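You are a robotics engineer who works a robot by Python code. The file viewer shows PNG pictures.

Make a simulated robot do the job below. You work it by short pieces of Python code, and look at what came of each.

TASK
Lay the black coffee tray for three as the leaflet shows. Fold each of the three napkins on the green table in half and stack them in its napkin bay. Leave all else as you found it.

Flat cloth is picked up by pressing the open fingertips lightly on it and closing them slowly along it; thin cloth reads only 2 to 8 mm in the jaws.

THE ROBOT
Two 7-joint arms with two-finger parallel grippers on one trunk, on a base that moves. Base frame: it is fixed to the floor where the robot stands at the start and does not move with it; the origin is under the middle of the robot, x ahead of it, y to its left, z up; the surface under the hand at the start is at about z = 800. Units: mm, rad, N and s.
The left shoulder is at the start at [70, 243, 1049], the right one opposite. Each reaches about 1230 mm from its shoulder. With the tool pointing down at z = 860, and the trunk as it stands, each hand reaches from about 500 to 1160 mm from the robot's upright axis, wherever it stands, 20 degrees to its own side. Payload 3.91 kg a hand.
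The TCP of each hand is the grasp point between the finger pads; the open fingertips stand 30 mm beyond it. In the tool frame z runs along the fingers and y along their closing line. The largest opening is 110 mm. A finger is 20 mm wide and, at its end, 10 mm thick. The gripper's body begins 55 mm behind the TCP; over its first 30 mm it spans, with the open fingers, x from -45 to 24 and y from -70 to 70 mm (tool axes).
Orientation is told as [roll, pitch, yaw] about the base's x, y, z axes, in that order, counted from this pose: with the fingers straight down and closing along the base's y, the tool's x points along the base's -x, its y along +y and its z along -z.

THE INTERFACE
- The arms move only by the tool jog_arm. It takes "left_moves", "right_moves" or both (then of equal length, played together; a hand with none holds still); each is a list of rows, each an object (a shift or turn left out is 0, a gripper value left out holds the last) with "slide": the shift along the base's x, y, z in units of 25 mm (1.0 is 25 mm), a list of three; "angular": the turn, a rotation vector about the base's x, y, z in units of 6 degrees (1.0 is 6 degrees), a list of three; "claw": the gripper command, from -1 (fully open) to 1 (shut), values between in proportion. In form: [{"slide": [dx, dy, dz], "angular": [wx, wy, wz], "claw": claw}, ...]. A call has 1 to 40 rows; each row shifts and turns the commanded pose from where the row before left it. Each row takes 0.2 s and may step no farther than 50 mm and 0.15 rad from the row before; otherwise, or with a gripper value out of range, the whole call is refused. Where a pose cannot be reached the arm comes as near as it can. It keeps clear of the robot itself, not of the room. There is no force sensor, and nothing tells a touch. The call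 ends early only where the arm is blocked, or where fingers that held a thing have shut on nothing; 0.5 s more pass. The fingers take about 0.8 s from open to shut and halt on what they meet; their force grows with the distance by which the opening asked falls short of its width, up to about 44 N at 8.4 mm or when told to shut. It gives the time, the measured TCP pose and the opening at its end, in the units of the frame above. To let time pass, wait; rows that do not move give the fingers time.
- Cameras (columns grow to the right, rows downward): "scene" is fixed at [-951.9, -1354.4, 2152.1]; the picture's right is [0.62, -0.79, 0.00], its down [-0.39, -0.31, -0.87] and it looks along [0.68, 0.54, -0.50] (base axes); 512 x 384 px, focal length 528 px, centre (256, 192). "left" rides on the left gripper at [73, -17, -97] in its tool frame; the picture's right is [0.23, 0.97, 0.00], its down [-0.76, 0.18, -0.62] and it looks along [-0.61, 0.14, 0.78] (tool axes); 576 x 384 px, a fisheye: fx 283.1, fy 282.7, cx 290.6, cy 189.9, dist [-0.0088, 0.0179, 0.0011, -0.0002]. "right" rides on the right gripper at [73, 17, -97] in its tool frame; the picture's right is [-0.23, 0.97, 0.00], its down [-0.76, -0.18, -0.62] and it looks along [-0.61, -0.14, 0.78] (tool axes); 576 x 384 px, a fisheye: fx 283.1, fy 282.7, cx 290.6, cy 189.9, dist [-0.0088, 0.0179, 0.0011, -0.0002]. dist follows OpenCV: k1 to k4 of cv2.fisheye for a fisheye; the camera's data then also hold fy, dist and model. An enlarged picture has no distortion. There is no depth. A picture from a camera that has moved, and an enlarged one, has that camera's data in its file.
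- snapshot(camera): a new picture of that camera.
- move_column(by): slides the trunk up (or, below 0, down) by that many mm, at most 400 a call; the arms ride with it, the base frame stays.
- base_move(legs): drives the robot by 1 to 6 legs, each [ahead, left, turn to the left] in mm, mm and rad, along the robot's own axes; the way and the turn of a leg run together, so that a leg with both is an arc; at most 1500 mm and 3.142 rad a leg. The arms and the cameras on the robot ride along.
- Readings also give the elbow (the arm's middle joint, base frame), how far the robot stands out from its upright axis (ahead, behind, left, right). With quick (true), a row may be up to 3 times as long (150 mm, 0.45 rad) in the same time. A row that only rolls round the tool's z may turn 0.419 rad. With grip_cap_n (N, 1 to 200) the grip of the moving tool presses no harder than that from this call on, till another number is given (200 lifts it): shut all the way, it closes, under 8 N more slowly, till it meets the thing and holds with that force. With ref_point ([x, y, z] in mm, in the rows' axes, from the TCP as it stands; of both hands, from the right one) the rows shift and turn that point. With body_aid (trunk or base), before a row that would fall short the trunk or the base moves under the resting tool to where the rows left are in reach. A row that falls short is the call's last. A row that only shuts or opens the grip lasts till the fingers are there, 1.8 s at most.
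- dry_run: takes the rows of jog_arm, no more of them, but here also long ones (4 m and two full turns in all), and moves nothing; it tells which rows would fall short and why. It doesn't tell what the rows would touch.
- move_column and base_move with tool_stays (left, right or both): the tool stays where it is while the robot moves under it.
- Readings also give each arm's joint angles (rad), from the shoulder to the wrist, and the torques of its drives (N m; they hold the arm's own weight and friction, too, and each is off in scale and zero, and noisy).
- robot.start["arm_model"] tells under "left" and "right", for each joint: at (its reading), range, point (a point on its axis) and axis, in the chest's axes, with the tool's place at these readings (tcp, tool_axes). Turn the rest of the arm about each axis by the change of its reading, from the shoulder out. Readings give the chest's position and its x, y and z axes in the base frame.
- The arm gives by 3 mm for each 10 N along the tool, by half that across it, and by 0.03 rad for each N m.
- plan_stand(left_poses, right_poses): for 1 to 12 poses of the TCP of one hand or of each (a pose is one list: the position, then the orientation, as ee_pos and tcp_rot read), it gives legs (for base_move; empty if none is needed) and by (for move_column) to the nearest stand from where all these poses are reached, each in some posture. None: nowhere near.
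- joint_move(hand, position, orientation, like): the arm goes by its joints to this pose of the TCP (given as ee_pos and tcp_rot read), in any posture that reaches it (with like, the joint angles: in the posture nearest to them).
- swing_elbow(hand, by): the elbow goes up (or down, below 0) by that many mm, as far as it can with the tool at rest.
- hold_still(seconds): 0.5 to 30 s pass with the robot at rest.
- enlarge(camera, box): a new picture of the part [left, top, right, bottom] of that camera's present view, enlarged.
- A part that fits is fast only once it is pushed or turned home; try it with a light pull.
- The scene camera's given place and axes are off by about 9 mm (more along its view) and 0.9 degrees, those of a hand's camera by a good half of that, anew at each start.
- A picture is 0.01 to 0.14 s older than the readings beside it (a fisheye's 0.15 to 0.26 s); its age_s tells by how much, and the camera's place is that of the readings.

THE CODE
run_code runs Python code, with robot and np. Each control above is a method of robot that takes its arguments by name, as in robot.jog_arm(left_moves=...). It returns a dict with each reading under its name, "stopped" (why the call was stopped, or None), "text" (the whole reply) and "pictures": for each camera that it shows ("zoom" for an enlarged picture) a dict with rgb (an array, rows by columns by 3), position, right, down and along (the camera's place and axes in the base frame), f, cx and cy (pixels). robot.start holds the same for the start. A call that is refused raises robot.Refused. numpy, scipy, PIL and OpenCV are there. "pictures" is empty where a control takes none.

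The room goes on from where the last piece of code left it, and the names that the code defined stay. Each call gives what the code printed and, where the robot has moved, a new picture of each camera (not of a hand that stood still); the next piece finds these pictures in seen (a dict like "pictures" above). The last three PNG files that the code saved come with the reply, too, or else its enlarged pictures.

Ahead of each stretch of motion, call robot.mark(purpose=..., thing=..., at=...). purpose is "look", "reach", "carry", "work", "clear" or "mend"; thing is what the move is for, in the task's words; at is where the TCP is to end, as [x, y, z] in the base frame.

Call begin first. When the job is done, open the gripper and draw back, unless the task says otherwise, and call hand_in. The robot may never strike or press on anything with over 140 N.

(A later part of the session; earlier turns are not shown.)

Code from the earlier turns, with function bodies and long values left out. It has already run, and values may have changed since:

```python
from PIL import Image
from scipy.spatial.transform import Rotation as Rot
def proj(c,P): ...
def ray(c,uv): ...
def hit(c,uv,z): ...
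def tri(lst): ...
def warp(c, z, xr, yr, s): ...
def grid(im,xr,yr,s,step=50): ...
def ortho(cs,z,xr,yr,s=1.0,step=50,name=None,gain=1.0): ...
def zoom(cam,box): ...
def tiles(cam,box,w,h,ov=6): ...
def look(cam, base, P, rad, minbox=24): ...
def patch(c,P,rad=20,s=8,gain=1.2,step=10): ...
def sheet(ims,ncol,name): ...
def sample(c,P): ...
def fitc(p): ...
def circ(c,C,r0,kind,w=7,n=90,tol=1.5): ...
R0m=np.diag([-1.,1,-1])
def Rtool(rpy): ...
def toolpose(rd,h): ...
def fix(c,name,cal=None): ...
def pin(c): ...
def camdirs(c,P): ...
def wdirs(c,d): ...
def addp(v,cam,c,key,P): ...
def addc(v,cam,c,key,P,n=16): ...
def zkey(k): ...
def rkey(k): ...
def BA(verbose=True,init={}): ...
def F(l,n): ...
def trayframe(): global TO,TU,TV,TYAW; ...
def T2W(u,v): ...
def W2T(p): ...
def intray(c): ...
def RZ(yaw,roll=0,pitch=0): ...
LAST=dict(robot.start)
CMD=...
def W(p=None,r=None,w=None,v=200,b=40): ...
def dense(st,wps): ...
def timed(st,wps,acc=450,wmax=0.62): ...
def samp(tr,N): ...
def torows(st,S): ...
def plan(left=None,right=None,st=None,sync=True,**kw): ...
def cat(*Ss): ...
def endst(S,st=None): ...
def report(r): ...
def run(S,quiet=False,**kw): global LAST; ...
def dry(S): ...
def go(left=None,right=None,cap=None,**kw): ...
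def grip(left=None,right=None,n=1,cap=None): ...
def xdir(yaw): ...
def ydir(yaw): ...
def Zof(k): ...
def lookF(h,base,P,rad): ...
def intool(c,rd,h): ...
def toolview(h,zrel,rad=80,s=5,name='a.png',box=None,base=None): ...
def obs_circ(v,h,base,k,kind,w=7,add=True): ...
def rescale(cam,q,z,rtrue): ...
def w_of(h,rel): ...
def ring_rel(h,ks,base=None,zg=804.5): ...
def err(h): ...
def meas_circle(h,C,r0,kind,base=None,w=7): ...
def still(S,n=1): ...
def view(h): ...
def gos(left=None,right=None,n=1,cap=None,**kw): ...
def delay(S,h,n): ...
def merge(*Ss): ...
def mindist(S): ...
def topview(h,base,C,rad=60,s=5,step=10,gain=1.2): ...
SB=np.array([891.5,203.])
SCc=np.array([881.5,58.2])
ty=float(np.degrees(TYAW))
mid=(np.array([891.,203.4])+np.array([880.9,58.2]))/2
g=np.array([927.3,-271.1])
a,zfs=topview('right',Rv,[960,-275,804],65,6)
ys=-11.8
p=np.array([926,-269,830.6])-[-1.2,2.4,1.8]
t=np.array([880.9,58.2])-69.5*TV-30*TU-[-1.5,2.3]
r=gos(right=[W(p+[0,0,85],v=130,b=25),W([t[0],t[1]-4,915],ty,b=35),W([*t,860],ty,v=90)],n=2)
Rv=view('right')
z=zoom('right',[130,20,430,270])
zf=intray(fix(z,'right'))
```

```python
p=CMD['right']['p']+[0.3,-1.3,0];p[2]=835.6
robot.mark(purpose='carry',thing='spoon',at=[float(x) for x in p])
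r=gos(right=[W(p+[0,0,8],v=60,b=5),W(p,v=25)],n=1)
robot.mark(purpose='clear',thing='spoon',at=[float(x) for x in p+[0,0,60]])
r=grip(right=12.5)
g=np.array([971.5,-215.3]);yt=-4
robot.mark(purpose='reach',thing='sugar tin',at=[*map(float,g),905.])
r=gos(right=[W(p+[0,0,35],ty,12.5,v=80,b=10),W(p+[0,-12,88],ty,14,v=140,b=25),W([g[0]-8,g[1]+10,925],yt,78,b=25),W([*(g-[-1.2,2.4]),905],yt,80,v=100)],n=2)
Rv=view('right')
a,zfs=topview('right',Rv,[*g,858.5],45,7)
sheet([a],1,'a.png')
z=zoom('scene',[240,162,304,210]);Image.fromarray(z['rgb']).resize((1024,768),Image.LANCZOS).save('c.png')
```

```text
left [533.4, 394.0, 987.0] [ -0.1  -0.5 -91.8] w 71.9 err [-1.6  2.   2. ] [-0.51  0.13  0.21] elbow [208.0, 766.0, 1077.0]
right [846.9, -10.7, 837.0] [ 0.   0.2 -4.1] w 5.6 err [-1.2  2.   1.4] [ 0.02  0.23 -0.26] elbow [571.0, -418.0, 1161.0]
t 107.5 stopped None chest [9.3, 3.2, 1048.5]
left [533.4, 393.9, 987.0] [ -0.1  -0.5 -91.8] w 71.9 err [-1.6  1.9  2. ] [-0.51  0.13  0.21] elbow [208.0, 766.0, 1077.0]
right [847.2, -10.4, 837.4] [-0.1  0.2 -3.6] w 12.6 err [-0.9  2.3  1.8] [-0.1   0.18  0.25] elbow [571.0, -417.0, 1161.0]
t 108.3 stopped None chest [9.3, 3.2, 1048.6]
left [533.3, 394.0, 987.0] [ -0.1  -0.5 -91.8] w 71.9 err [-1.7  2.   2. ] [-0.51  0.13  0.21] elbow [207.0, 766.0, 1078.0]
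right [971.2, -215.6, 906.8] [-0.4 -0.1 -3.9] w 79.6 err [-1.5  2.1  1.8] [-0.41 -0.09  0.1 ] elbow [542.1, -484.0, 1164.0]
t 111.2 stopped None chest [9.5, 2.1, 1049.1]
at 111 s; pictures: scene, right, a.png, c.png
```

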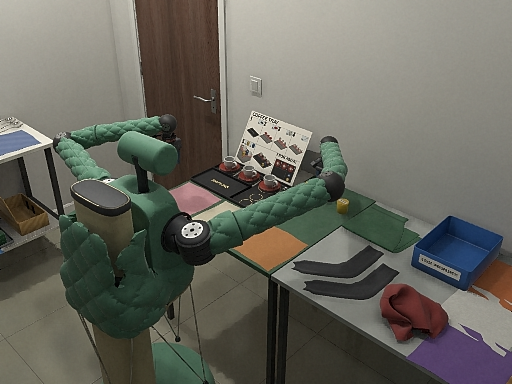

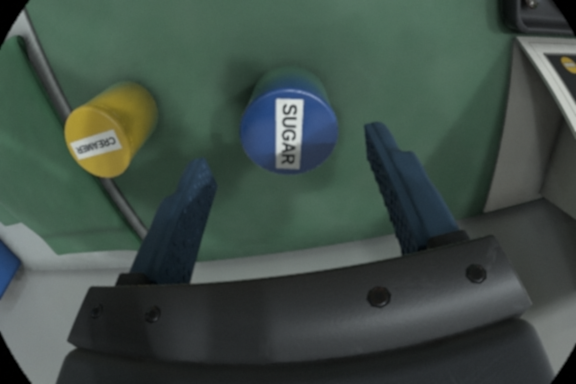

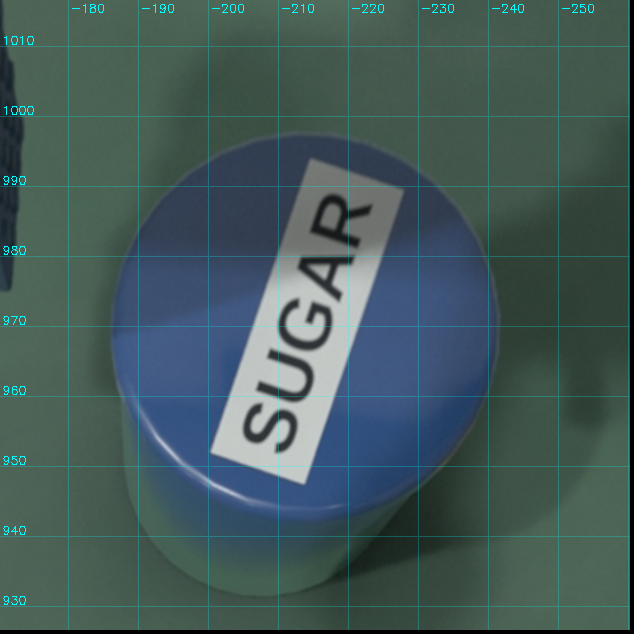

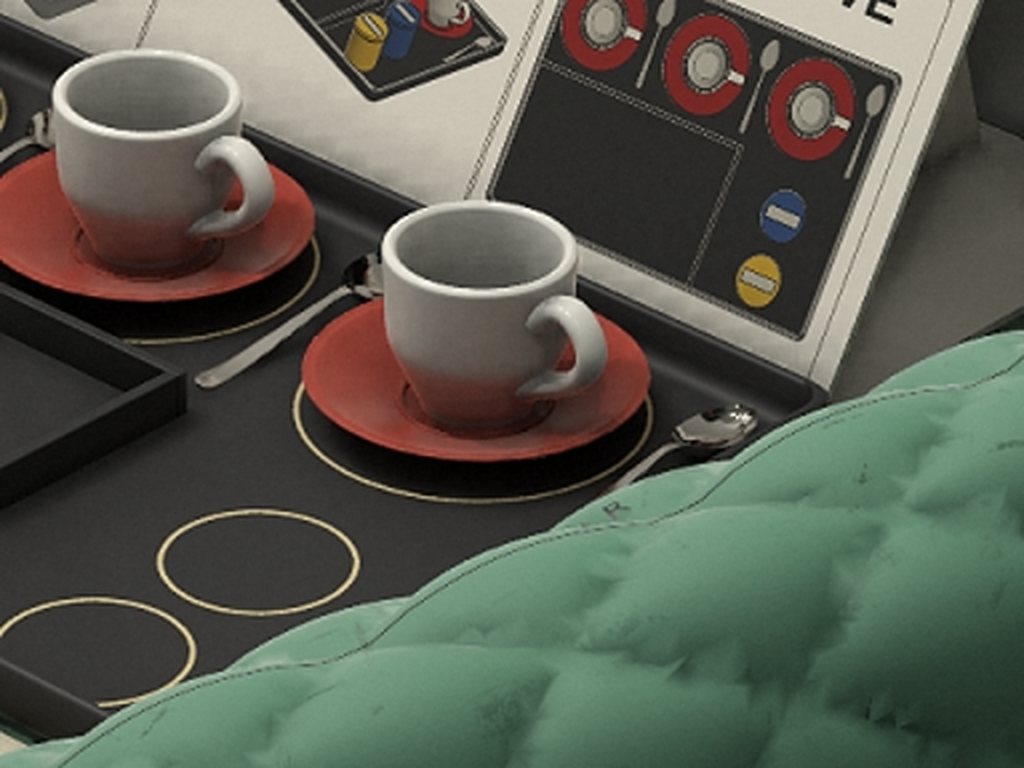

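```python
p=np.array([970.4,-214.2,852])-[-1.3,2.1,1.8]
robot.mark(purpose='reach',thing='sugar tin',at=[float(x) for x in p])
r=go(right=[W(p,v=90)])
r=grip(right=40,cap=22)
assert 50<r['right_gripper_width']<58
yD=-79
t=np.array([765.5,51.5])-[-1.6,1.6]
robot.mark(purpose='carry',thing='sugar tin',at=[*map(float,t),856.])
r=gos(right=[W(p+[0,0,52],v=120,b=35),W([t[0]+4,t[1]-6,902],yD,b=30),W([*t,872],yD,v=80)],n=2)
Rv=view('right')
o=ring_rel('right',['gD','gE'],Rv,807.5)
z=zoom('right',[190,50,400,270]);zf=intool(fix(z,'right'),LAST,'right')
sheet([patch(zf,[0,0,6.5],50,6)],1,'a.png')
```

```text
left [533.3, 394.0, 987.0] [ -0.1  -0.5 -91.8] w 71.9 err [-1.7  2.   2. ] [-0.51  0.13  0.21] elbow [207.0, 766.0, 1078.0]
right [970.4, -213.9, 852.1] [-0.4 -0.1 -3.9] w 79.6 err [-1.3  2.4  1.9] [-0.41 -0.09  0.1 ] elbow [547.0, -484.0, 1136.0]
t 112.7 stopped None chest [9.6, 2.2, 1049.1]
left [533.5, 393.9, 986.9] [ -0.1  -0.5 -91.8] w 71.9 err [-1.5  1.9  1.9] [-0.51  0.13  0.21] elbow [207.0, 766.0, 1078.0]
right [970.8, -214.1, 851.8] [ 0.   0.2 -3.9] w 54.9 err [-0.9  2.2  1.6] [0.02 0.23 0.1 ] elbow [548.0, -484.0, 1135.0]
t 114.2 stopped None chest [9.7, 2.1, 1049.0]
left [533.2, 394.0, 987.1] [ -0.1  -0.5 -91.8] w 71.9 err [-1.8  2.   2.1] [-0.51  0.13  0.21] elbow [209.0, 766.0, 1077.0]
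right [765.0, 53.0, 873.6] [ -0.3  -0.1 -78.9] w 54.9 err [-2.1  3.1  1.6] [-0.17  0.26  0.1 ] elbow [560.0, -380.0, 1235.0]
t 117.8 stopped None chest [9.0, 3.6, 1048.1]
gD 49 world [764.6  53.  809.3] rel [ -0.2  -0.1 -64.3]
gE 90 world [691.6  57.7 808.5] rel [-18.9 -70.8 -65.4]
at 118 s; pictures: scene, right, a.png
```

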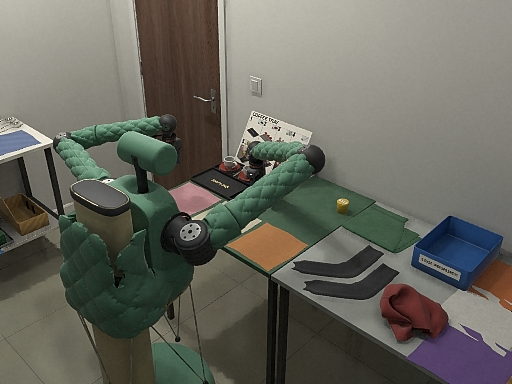

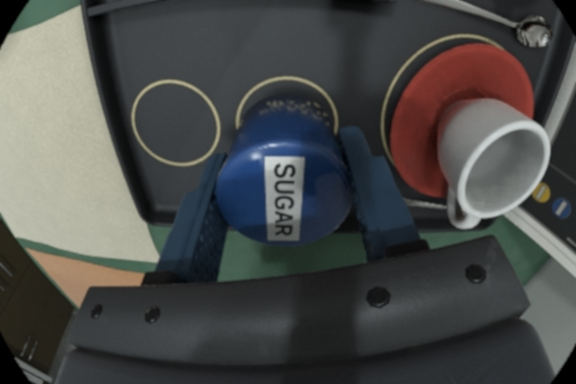

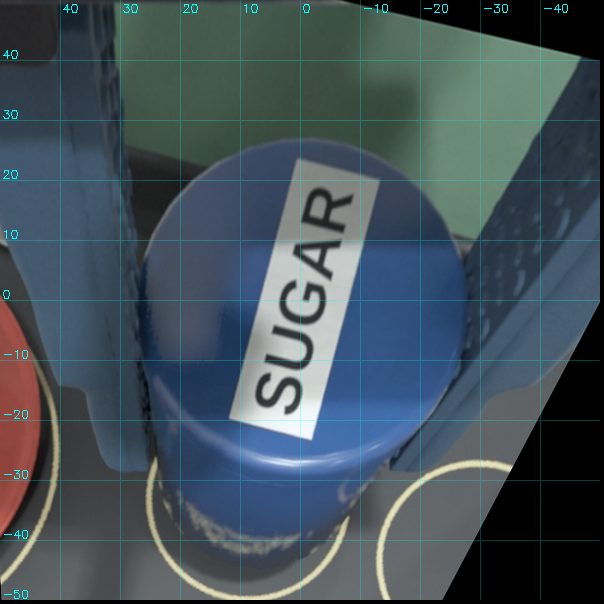

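```python
p=CMD['right']['p']+[0,0,0];p[2]=856.2
robot.mark(purpose='carry',thing='sugar tin',at=[float(x) for x in p])
r=gos(right=[W(p+[0,0,7],v=60,b=4),W(p,v=25)],n=1)
robot.mark(purpose='clear',thing='sugar tin',at=[float(x) for x in p+[0,0,60]])
r=grip(right=72,n=2)
g=np.array([934.5,-339.8]);yt=-7
robot.mark(purpose='reach',thing='creamer tin',at=[*map(float,g),905.])
r=gos(right=[W(p+[0,0,72],yD,72,v=120,b=25),W([g[0]-8,g[1]+15,925],yt,78,b=25),W([*(g-[-1.2,2.2]),905],yt,80,v=100)],n=2)
Rv=view('right')
a,zfs=topview('right',Rv,[*g,858.5],45,7)
sheet([a],1,'a.png')
```

```text
left [533.5, 393.9, 987.0] [ -0.1  -0.5 -91.8] w 71.9 err [-1.5  1.9  2. ] [-0.51  0.13  0.21] elbow [209.0, 766.0, 1077.0]
right [765.8, 52.7, 858.3] [ -0.3  -0.1 -78.9] w 54.9 err [-1.3  2.8  2.1] [-0.17  0.26  0.1 ] elbow [563.0, -379.0, 1227.0]
t 118.8 stopped None chest [9.2, 3.6, 1048.1]
left [533.6, 394.0, 986.8] [ -0.1  -0.5 -91.8] w 71.9 err [-1.4  2.   1.8] [-0.51  0.13  0.21] elbow [209.0, 766.0, 1077.0]
right [765.5, 52.9, 858.5] [ -0.2   0.  -78.8] w 71.7 err [-1.6  3.   2.3] [-0.04  0.22  0.22] elbow [563.0, -379.0, 1227.0]
t 119.7 stopped None chest [9.1, 3.7, 1048.1]
left [533.2, 393.8, 987.2] [ -0.1  -0.5 -91.8] w 71.9 err [-1.8  1.8  2.2] [-0.51  0.13  0.21] elbow [206.0, 766.0, 1077.0]
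right [933.4, -339.8, 907.6] [ 0.1 -0.1 -6.9] w 80.7 err [-2.3  2.2  2.6] [ 0.1  -0.13  0.12] elbow [484.0, -573.0, 1164.0]
t 123.4 stopped None chest [9.0, 1.1, 1048.4]
at 123 s; pictures: scene, right, a.png
```

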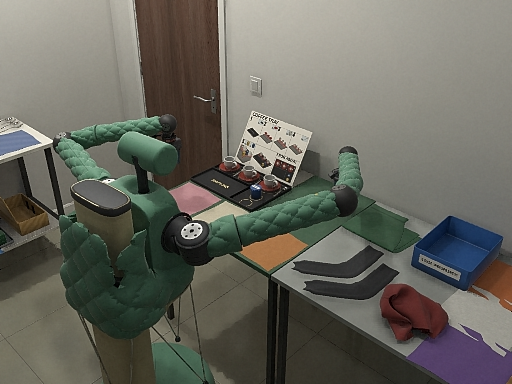

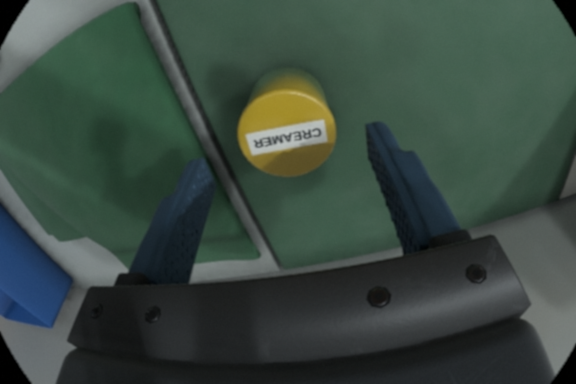

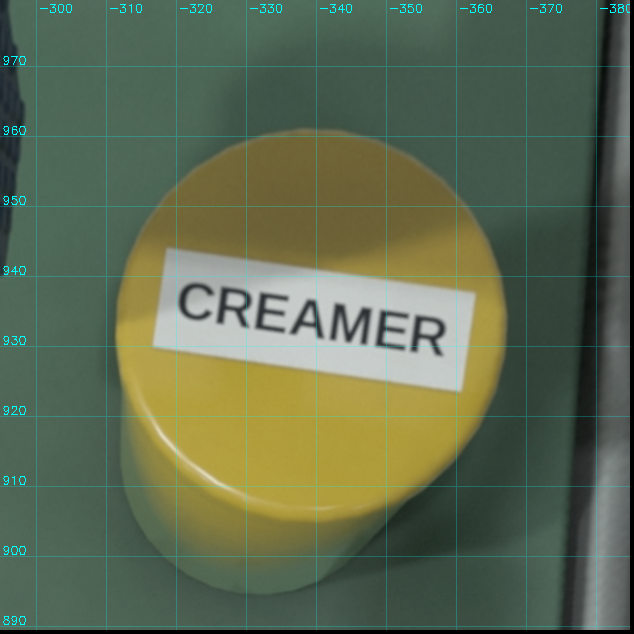

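```python
p=np.array([933.6,-339.6,852])-[-2.0,2.2,2.2]
robot.mark(purpose='reach',thing='creamer tin',at=[float(x) for x in p])
r=go(right=[W(p,v=90)])
r=grip(right=40,cap=22)
assert 50<r['right_gripper_width']<58
yE=-2.5
t=np.array([692.3,56.8])-[-1.8,2.6]
robot.mark(purpose='carry',thing='creamer tin',at=[*map(float,t),856.])
r=gos(right=[W(p+[0,0,50],v=120,b=35),W([t[0]-2,t[1]-70,902],yE,b=70),W([t[0],t[1],896],yE,b=20),W([*t,872],yE,v=80)],n=2)
Rv=view('right')
o=ring_rel('right',['gE'],Rv,807.5)
z=zoom('right',[190,50,400,270]);zf=intool(fix(z,'right'),LAST,'right')
sheet([patch(zf,[0,0,6.5],50,6)],1,'a.png')
```

```text
left [533.2, 394.0, 986.8] [ -0.1  -0.5 -91.8] w 71.9 err [-1.8  2.   1.8] [-0.51  0.13  0.21] elbow [206.0, 766.0, 1076.0]
right [933.3, -338.6, 851.9] [ 0.  -0.1 -7. ] w 80.7 err [-2.3  3.2  2.1] [-0.01 -0.11  0.01] elbow [490.0, -572.0, 1142.0]
t 124.9 stopped None chest [9.0, 1.3, 1047.3]
left [533.4, 393.9, 987.0] [ -0.1  -0.5 -91.8] w 71.9 err [-1.6  1.9  2. ] [-0.51  0.13  0.21] elbow [207.0, 766.0, 1076.0]
right [933.9, -338.6, 852.3] [-0.1 -0.1 -6.9] w 54.9 err [-1.7  3.2  2.5] [-0.13 -0.1   0.12] elbow [491.0, -571.0, 1142.0]
t 126.3 stopped None chest [9.0, 1.3, 1047.4]
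left [533.2, 394.3, 986.9] [ -0.1  -0.5 -91.8] w 71.9 err [-1.8  2.3  1.9] [-0.51  0.13  0.21] elbow [208.0, 766.0, 1077.0]
right [692.2, 58.0, 873.8] [-0.1  0.2 -2.5] w 54.9 err [-1.9  3.8  1.8] [-0.11  0.18 -0.02] elbow [561.0, -411.0, 1206.0]
t 130.1 stopped None chest [8.8, 3.6, 1047.8]
gE 47 world [692.2  57.4 808.1] rel [  0.2  -0.4 -65.7]
at 130 s; pictures: scene, right, a.png
```

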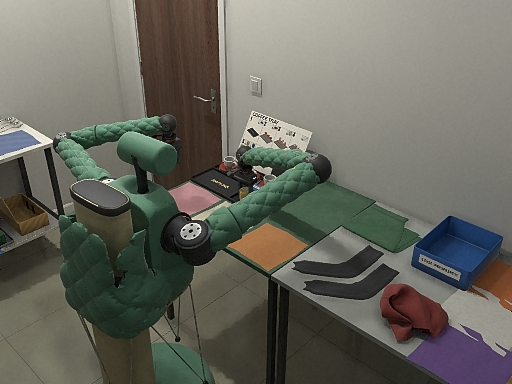

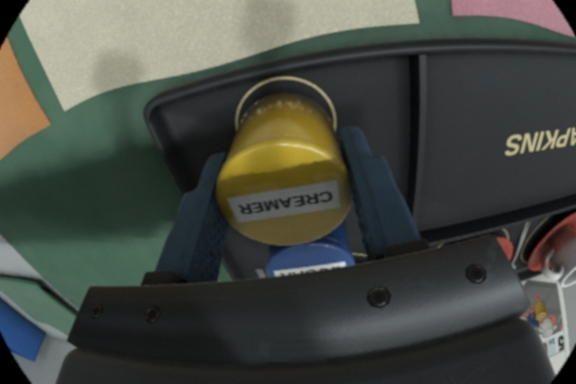

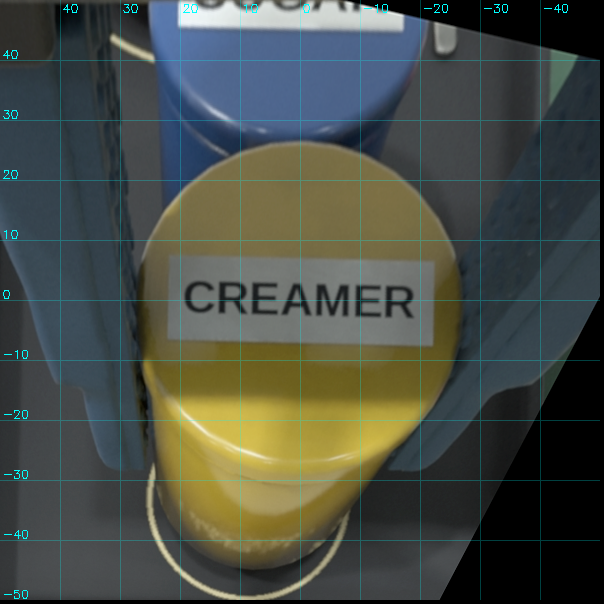

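```python
p=CMD['right']['p']+[0.4,-0.4,0];p[2]=856.5
robot.mark(purpose='carry',thing='creamer tin',at=[float(x) for x in p])
r=gos(right=[W(p+[0,0,7],v=60,b=4),W(p,v=25)],n=1)
Lv=view('left');LP=F([Lv]+tiles('left',[140,0,450,270],150,140,30),'left')
SC=view('scene');sc2=F([SC]+tiles('scene',[160,170,320,280],88,66),'scene')
xr=(320,720);yr=(-420,480)
a=grid(ortho(LP,802.7,xr,yr,1.5,step=0),xr,yr,1.5,50);b=grid(ortho(sc2,802.7,xr,yr,1.5,step=0),xr,yr,1.5,50)
sheet([a,b],1,'a.png')
```

```text
left [533.4, 393.9, 987.0] [ -0.1  -0.5 -91.8] w 71.9 err [-1.6  1.9  2. ] [-0.51  0.13  0.21] elbow [209.0, 766.0, 1077.0]
right [692.5, 56.4, 858.4] [-0.1  0.2 -2.5] w 54.9 err [-2.   2.6  1.9] [-0.11  0.18 -0.02] elbow [563.0, -411.1, 1196.9]
t 131.3 stopped None chest [8.8, 3.4, 1047.8]
at 131 s; pictures: scene, right, a.png
```

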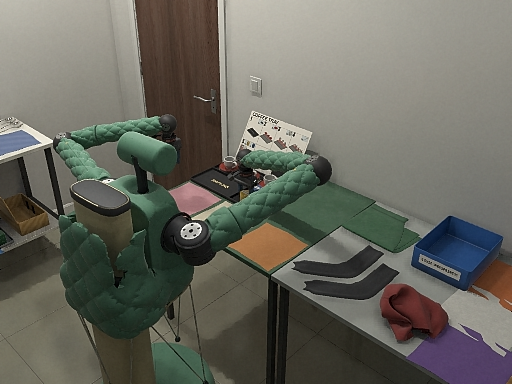

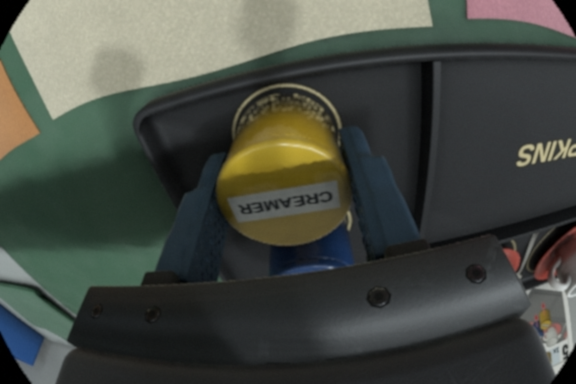

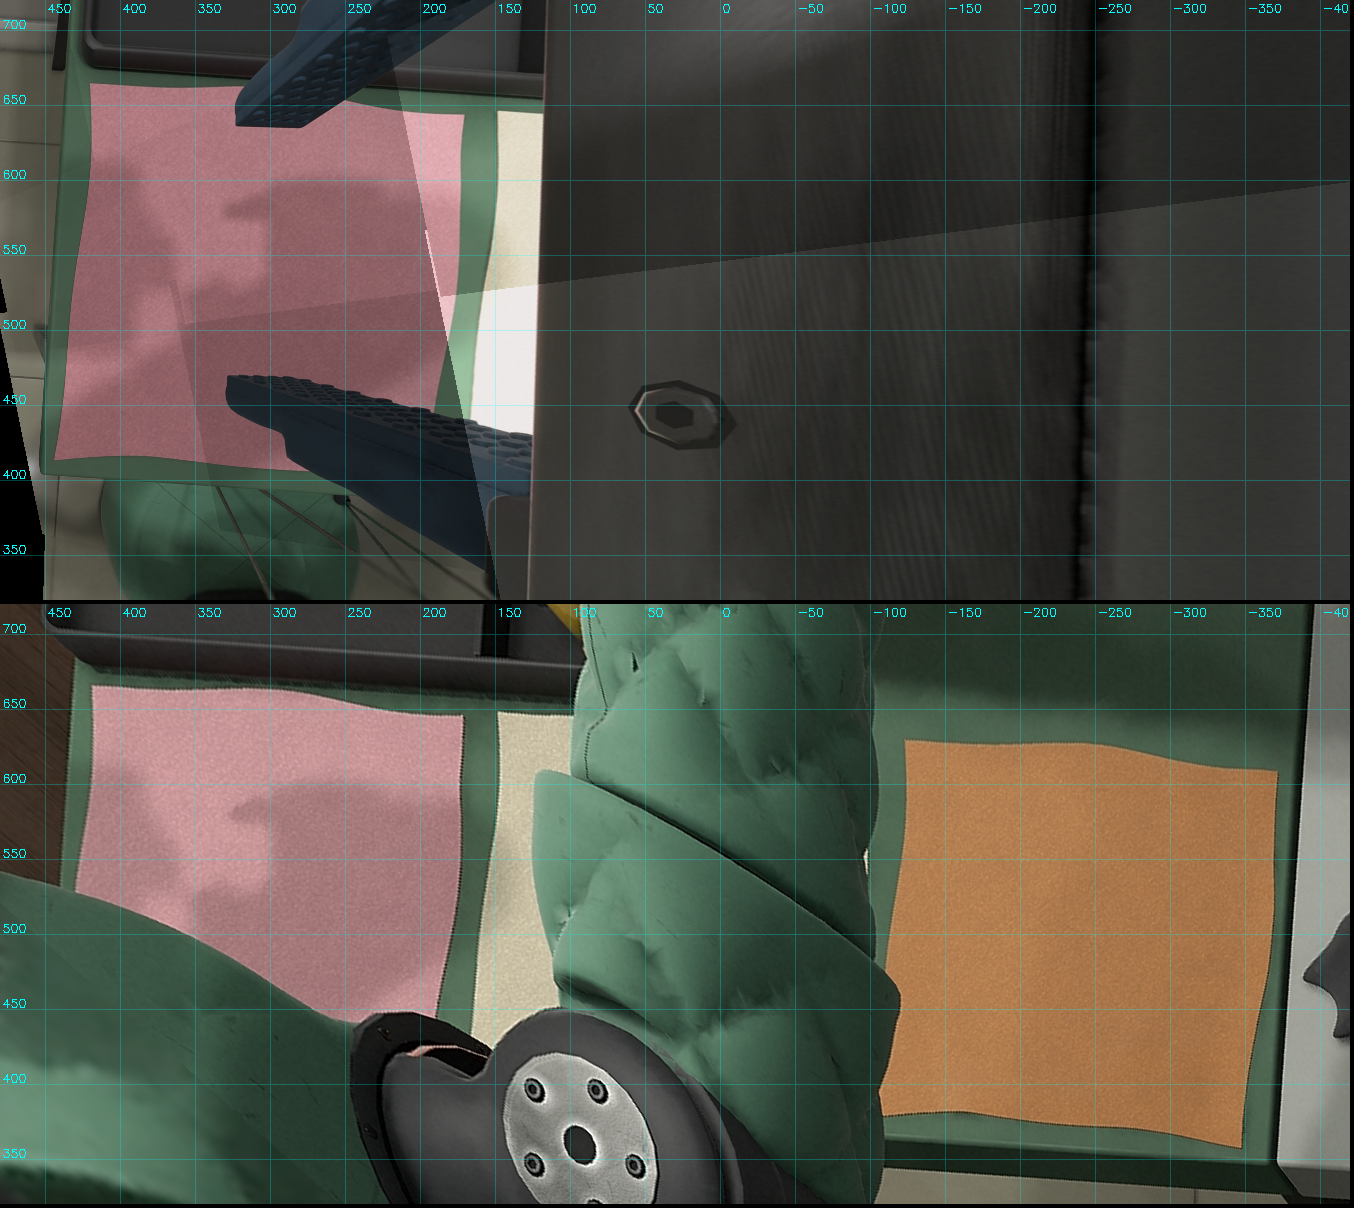

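```python
NAP={'pink':[(665.5,419.5),(644.5,171),(393,195.5),(414,444)],
     'cream':[(648.3,148.6),(627.1,-100.4),(375.7,-76.3),(396.8,173.0)],
     'orange':[(629.7,-122.7),(608.5,-371.7),(357.1,-347.8),(378.2,-98.4)]}
ERR={'left':np.array([-1.5,1.8,1.9]),'right':np.array([-1.8,2.6,1.9])}
HALF=98
def napframe(n):
    q=np.array(NAP[n]);c=q.mean(0);d=(q[0]+q[3]-q[1]-q[2]);d/=np.linalg.norm(d)
    return c-2*d,np.degrees(np.arctan2(-d[0],d[1]))
def both(wps):
    # wps: (mid xyz of TCP, line yaw, tilt, width, v, b)
    o={'left':[],'right':[]}
    for p,a,tilt,w,v,b in wps:
        d=np.r_[ydir(a),0];R=Rot.from_rotvec(-np.radians(tilt)*d)*RZ(a-90)
        for h,s in (('left',1),('right',-1)): o[h].append(W(np.array(p,float)+s*HALF*d-ERR[h],R,w,v,b))
    return o
def tipw(u,z,tilt,v=210):
    # TCP for fingertips at tray (u,v), height z, with hand leaning toward the robot
    t=np.radians(tilt);return [*T2W(u-30*np.sin(t),v),z+30*np.cos(t)]
print((both([([0,0,0],0,30,0,0,0)])['left'][0]['r'].as_matrix()@R0m)[:,2])
for n in NAP:
    c,a=napframe(n);print(n,c,a)
    S=plan(**both([([*c,930],a,0,48,200,30),([*c,829],a,0,48,200,0),([*c,975],a,0,48,200,30),(tipw(-75,945,0),ty,0,48,200,30),(tipw(-184,814,30),ty,30,48,200,0),(tipw(-230,880,30),ty,30,48,200,0)]))
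    dry(S)
```

```text
[ 0.5        0.        -0.8660254]
pink [529.0815862  305.50710342] -4.830419958289941
35 rows: every row is in reach
cream [511.80583119  34.23216736] -4.852127106599188
37 rows: every row is in reach
orange [ 493.20586488 -237.1428355 ] -4.85115821238061
43 rows: every row is in reach
at 131 s; pictures: scene
```

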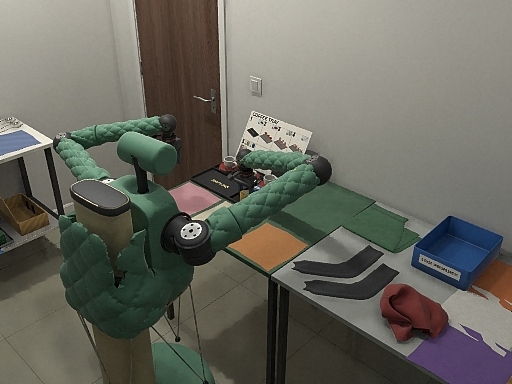

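```python
p=CMD['right']['p']
robot.mark(purpose='clear',thing='creamer tin',at=[float(x) for x in p+[0,0,60]])
r=grip(right=72,n=2)
c,a=napframe('pink');G=48
b=both([([*c,900],a,0,G,200,30),([*c,852],a,0,G,90,0)])
SR=plan(right=[W(p+[0,0,68],yE,72,v=120,b=25)]+b['right'])
SL=plan(left=[W(b['left'][1]['p'],b['left'][1]['r'],G,v=90)])
n=len(SR['right'])-len(SL['left'])
S=still(merge(SR,delay(SL,'left',max(n,0))),2);print(mindist(S));dry(S)
robot.mark(purpose='reach',thing='pink napkin',at=[float(x) for x in b['right'][1]['p']])
r=run(S)
print(r['left_joint torques'],r['right_joint torques'])
Lv=view('left');Rv=view('right')
xr=(370,700);yr=(140,470)
a1=grid(ortho(fix(Lv,'left'),802.7,xr,yr,2,step=0),xr,yr,2,20);b1=grid(ortho(fix(Rv,'right'),802.7,xr,yr,2,step=0),xr,yr,2,20)
sheet([a1,b1],2,'a.png')
```

```text
left [533.3, 394.0, 987.0] [ -0.1  -0.5 -91.8] w 71.9 err [-1.7  2.   2. ] [-0.51  0.13  0.21] elbow [209.0, 766.0, 1077.0]
right [692.9, 56.8, 859.2] [-0.2  0.3 -2.5] w 71.9 err [-1.6  3.   2.7] [-0.16  0.29 -0.02] elbow [563.0, -411.1, 1196.9]
t 131.8 stopped None chest [8.7, 3.5, 1047.9]
195.32230589505212
21 rows: every row is in reach
left [537.0, 403.8, 852.3] [ -0.2  -0.2 -94.9] w 47.9 err [-1.8  2.4  2.2] [-0.21  0.25 -0.05] elbow [193.0, 770.0, 1046.0]
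right [520.7, 208.2, 852.7] [ -0.1  -0.1 -94.6] w 47.9 err [-1.9  2.9  2.6] [-0.1   0.12  0.23] elbow [548.0, -225.0, 1305.0]
t 136.3 stopped None chest [7.9, 5.0, 1048.4]
[21.53, 2.92, 17.09, -0.28, -0.35, -0.22, 0.67] [49.9, 7.5, 12.28, -4.98, 0.13, 0.32, 0.3]
at 136 s; pictures: scene, right, left, a.png
```

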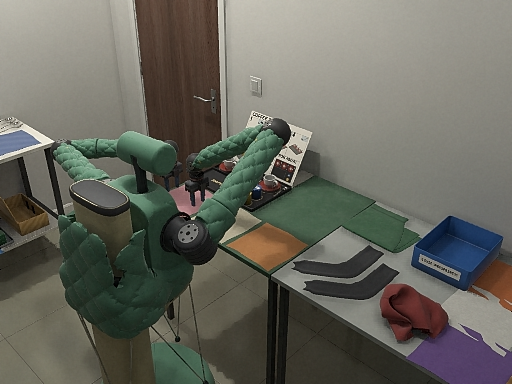

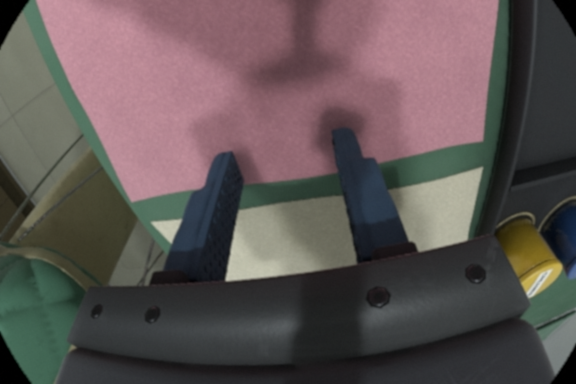

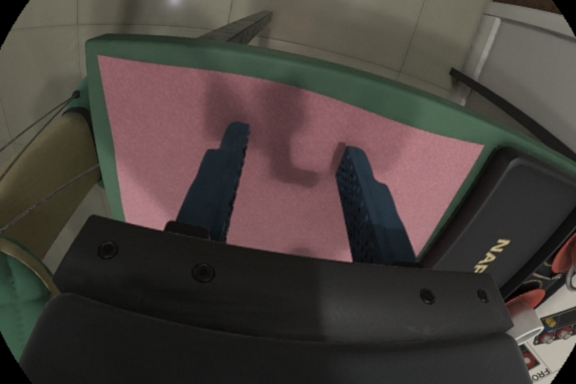

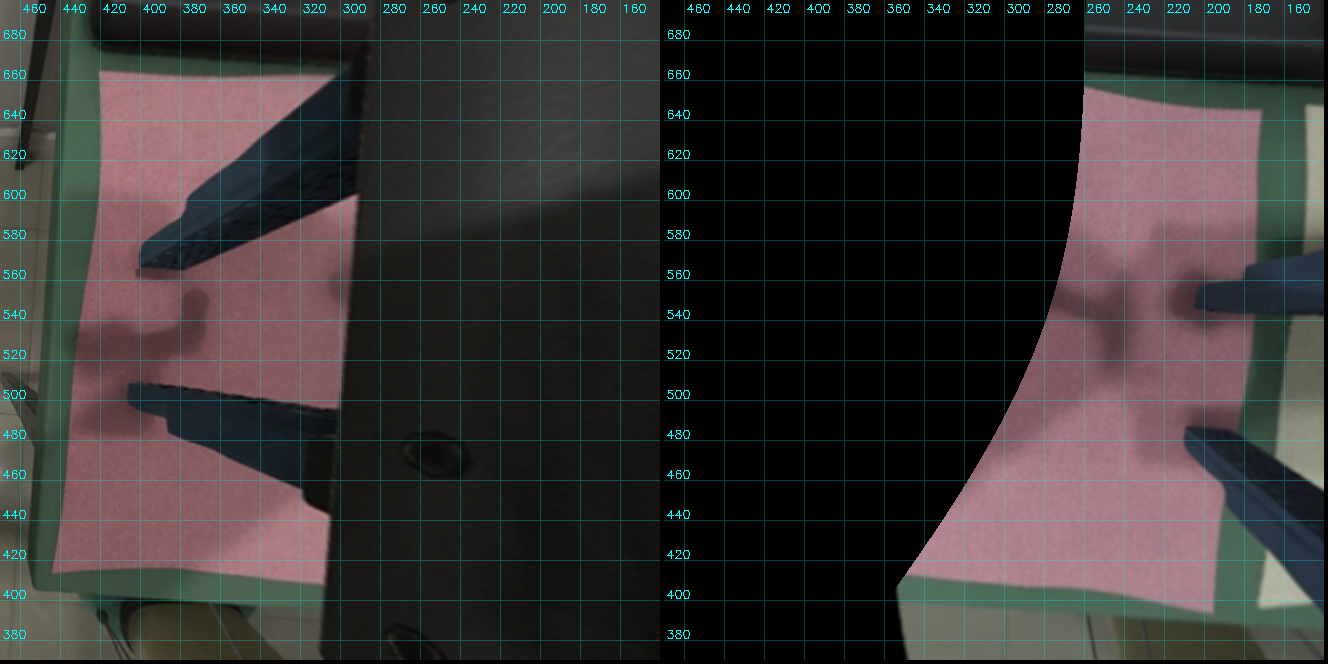

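```python
pl=CMD['left']['p'].copy();pr=CMD['right']['p'].copy();pl[2]=827.2;pr[2]=827.0;pl[1]-=1;pr[1]-=0.5
robot.mark(purpose='reach',thing='pink napkin',at=[float(x) for x in pr])
r=gos(left=[W(pl+[0,0,8],v=60,b=4),W(pl,v=20)],right=[W(pr+[0,0,8],v=60,b=4),W(pr,v=20)],n=1)
print(r['left_joint torques'],r['right_joint torques'])
sheet([zoom('left',[200,90,400,230])['rgb'],zoom('right',[190,90,390,230])['rgb']],2,'a.png')
```

```text
left [537.1, 402.1, 831.1] [  0.   -0.2 -95. ] w 47.9 err [-1.7  1.7  3.9] [-0.23  0.02 -0.17] elbow [195.0, 770.0, 1042.0]
right [520.4, 207.3, 831.2] [  0.   -0.1 -94.6] w 47.9 err [-2.2  2.5  4.2] [-0.11  0.01  0.24] elbow [552.0, -216.0, 1297.0]
t 137.3 stopped None chest [7.4, 4.6, 1049.0]
[18.62, 5.57, 14.69, 0.69, 0.14, -0.36, 0.57] [47.79, 5.87, 10.66, -4.81, -0.2, 0.05, 0.32]
at 137 s; pictures: scene, right, left, a.png
```

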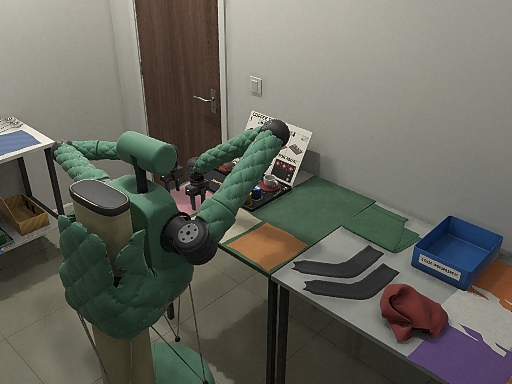

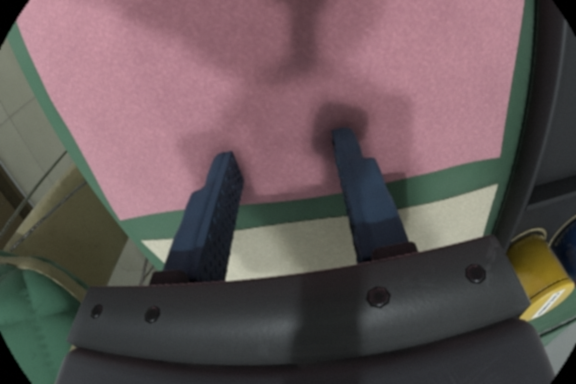

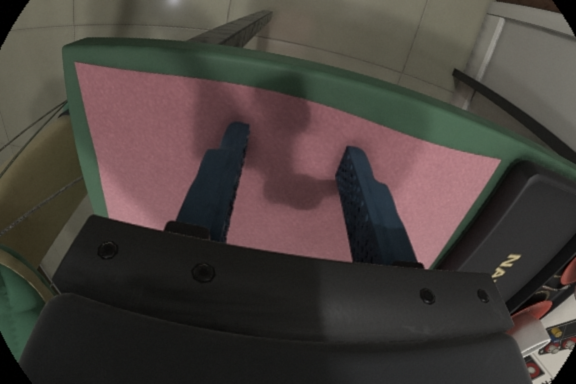

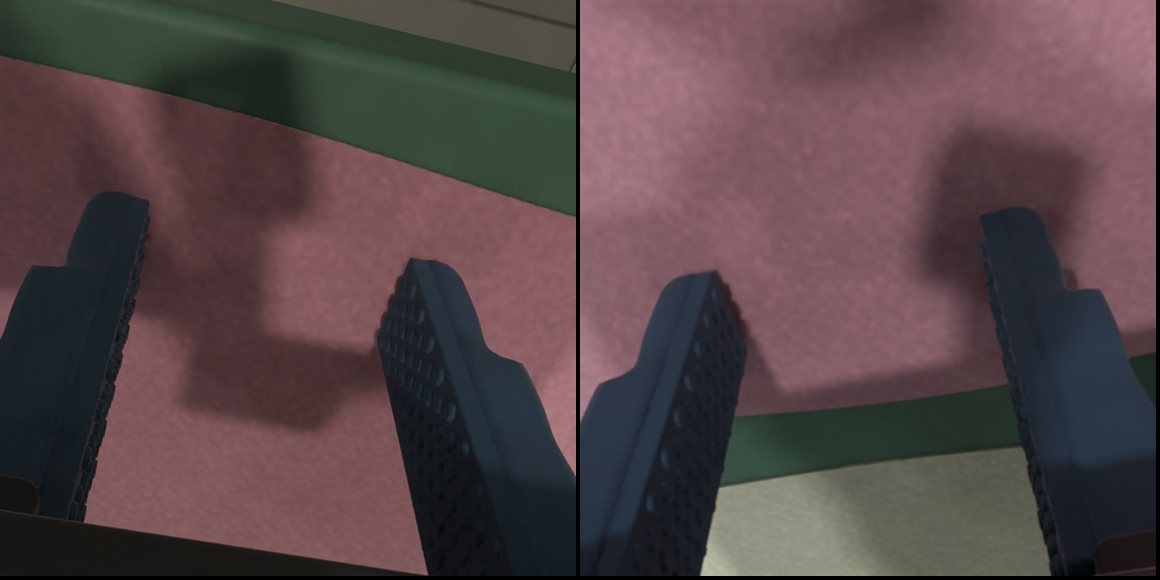

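```python
robot.mark(purpose='work',thing='pink napkin',at=[float(x) for x in CMD['right']['p']])
S={h:[dict(CMD[h],w=G*(1-(i+1)/10)) for i in range(10)]+[dict(CMD[h],w=0.)]*2 for h in ('left','right')}
r=run(S,grip_cap_n=40)
sheet([zoom('left',[150,30,450,250])['rgb'],zoom('right',[140,30,440,250])['rgb']],2,'a.png')
z=zoom('scene',[165,170,245,230]);Image.fromarray(z['rgb']).resize((1024,768),Image.LANCZOS).save('c.png')
```

```text
left [537.2, 402.9, 831.1] [  0.   -0.3 -94.7] w 0.0 err [-1.6  2.5  3.9] [-0.29  0.02  0.12] elbow [194.0, 770.0, 1042.0]
right [520.5, 208.0, 831.2] [  0.   -0.3 -94.8] w 1.8 err [-2.1  3.2  4.2] [-0.29  0.02  0.01] elbow [552.0, -215.0, 1297.0]
t 141.9 stopped None chest [7.5, 4.8, 1048.8]
at 142 s; pictures: scene, right, left, a.png, c.png
```

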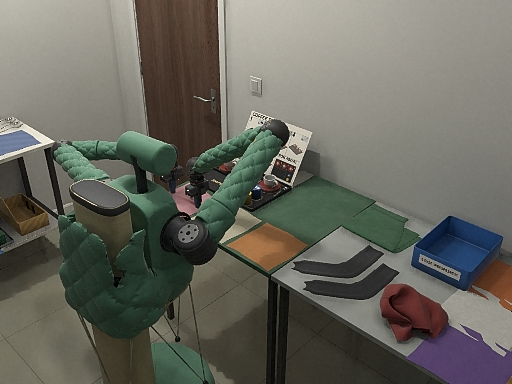

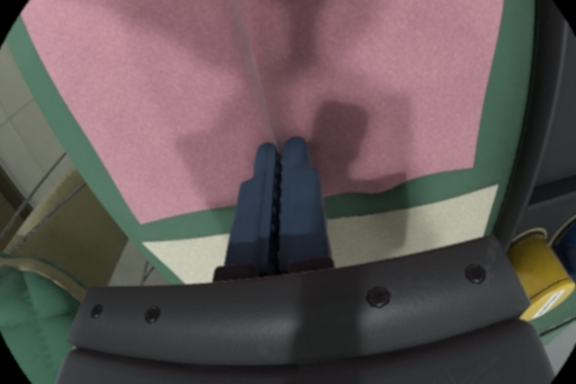

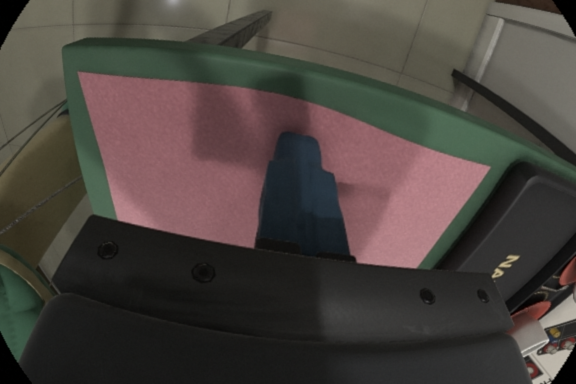

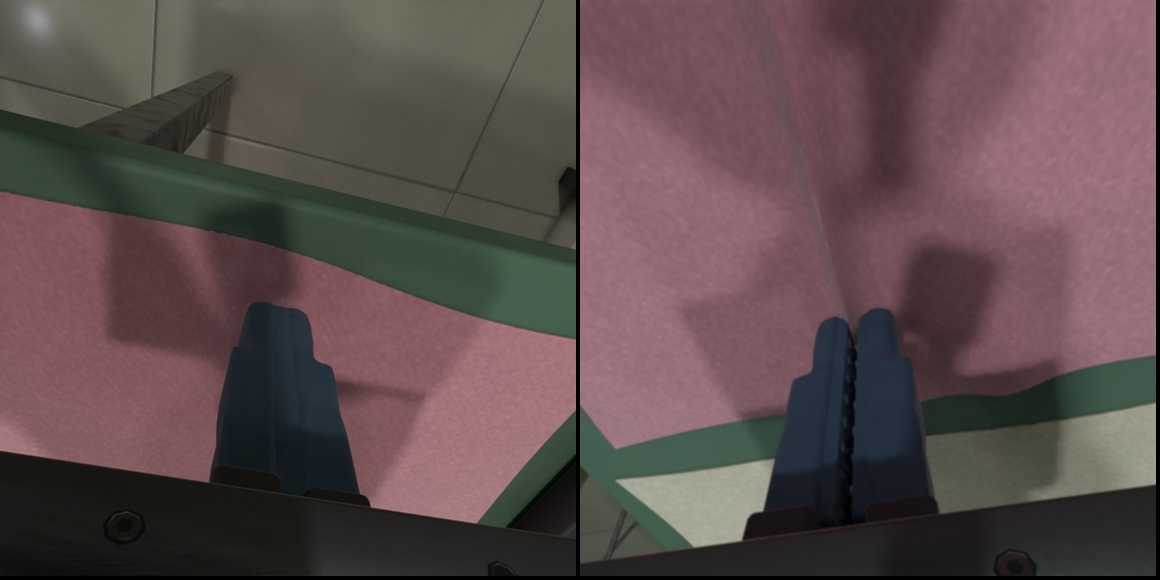

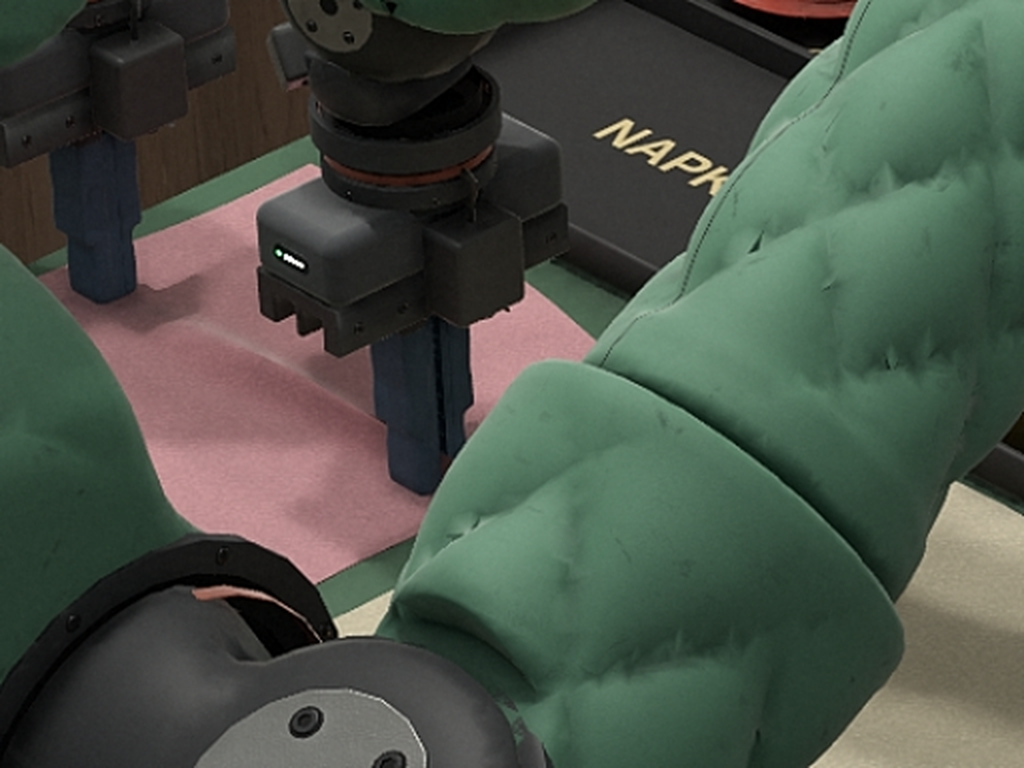

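```python
Lv=view('left');Rv=view('right')
LP=F([Lv]+tiles('left',[40,20,540,270],170,130,30),'left');RP=F([Rv]+tiles('right',[10,0,540,250],170,130,30),'right')
xr=(390,680);yr=(150,460)
a1=grid(ortho(LP,802.7,xr,yr,2.3,step=0),xr,yr,2.3,20);b1=grid(ortho(RP,802.7,xr,yr,2.3,step=0),xr,yr,2.3,20)
sheet([a1,b1],2,'a.png')
z=zoom('scene',[168,183,208,213]);Image.fromarray(z['rgb']).resize((1024,768),Image.LANCZOS).save('c.png')
print(LAST['left_joint torques'],LAST['right_joint torques'])
```

```text
[19.18, 4.75, 14.78, 0.52, -0.15, -0.51, 0.77] [48.21, 6.49, 10.84, -3.34, 0.22, 0.35, 0.33]
at 142 s; pictures: a.png, c.png
```

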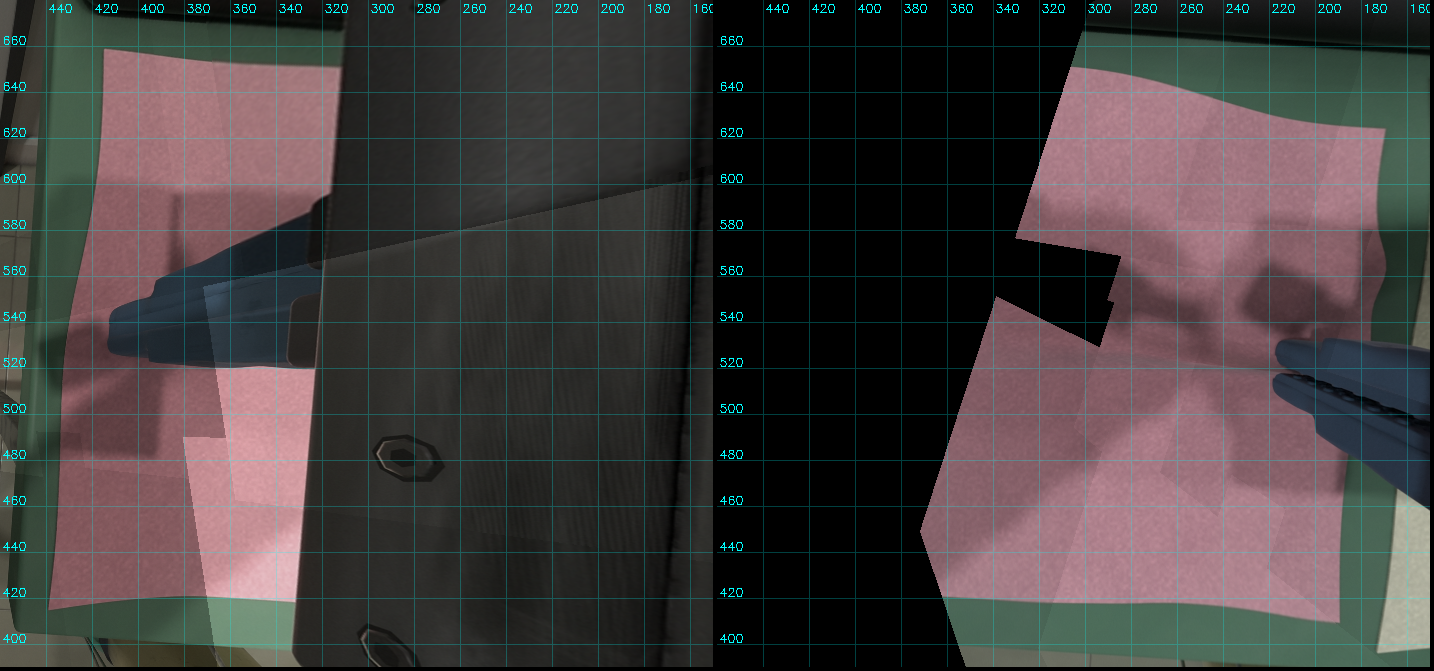

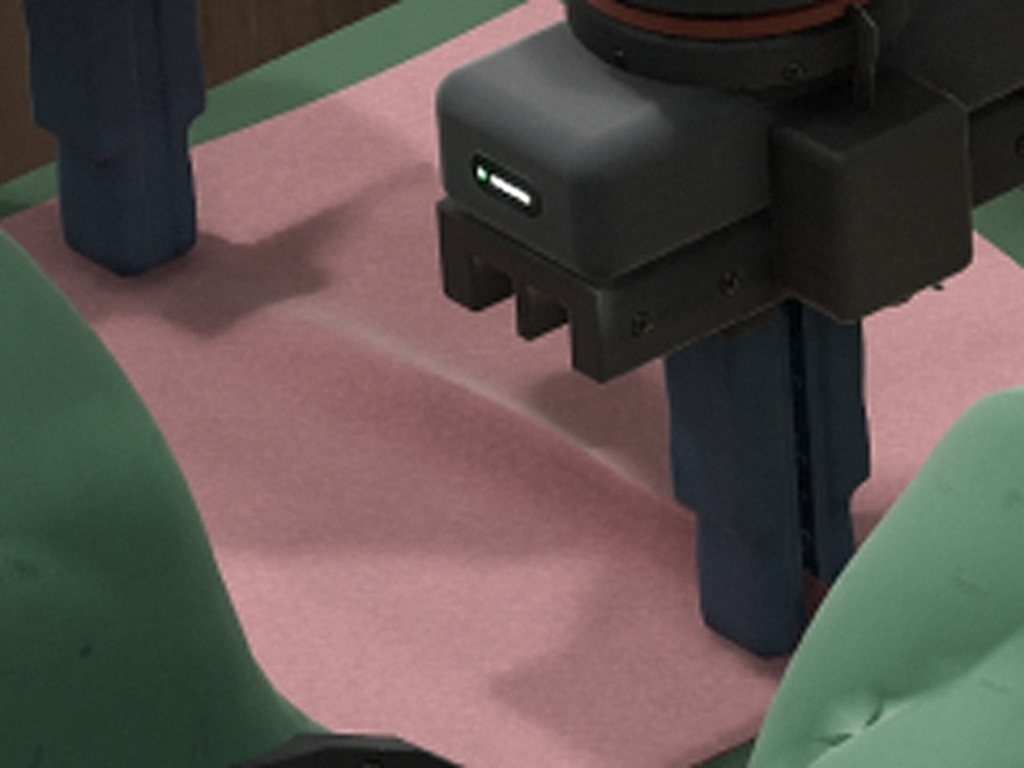

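```python
pl=CMD['left']['p'].copy();pr=CMD['right']['p'].copy()
robot.mark(purpose='mend',thing='pink napkin',at=[float(x) for x in pl+[-2,-3,14]])
r=gos(left=[W(pl+[0,0,12],None,0,v=50,b=0),W(pl+[-2,-3,16],None,56,v=60)],right=[W(pr+[0,0,4],v=20,b=0),W(pr+[0,0,20],v=30)],n=2)
Lv=view('left');Rv=view('right')
LP=F([Lv]+tiles('left',[40,20,540,270],170,130,30),'left');RP=F([Rv]+tiles('right',[10,0,540,250],170,130,30),'right')
xr=(390,680);yr=(150,460)
a1=grid(ortho(LP,802.7,xr,yr,2.3,step=0),xr,yr,2.3,20);b1=grid(ortho(RP,802.7,xr,yr,2.3,step=0),xr,yr,2.3,20)
sheet([a1,b1],2,'a.png')
z=zoom('scene',[168,183,208,213]);Image.fromarray(z['rgb']).resize((1024,768),Image.LANCZOS).save('c.png')
```

```text
left [535.3, 399.4, 845.5] [ -0.1  -0.4 -94.7] w 56.4 err [-1.5  2.   2.3] [-0.39  0.15  0.12] elbow [195.0, 770.0, 1048.0]
right [521.1, 207.7, 849.7] [ -0.1  -0.4 -94.8] w 1.8 err [-1.5  2.9  2.7] [-0.39  0.15  0.01] elbow [549.0, -222.0, 1306.0]
t 143.4 stopped None chest [8.1, 5.1, 1051.7]
at 143 s; pictures: scene, right, left, a.png, c.png
```

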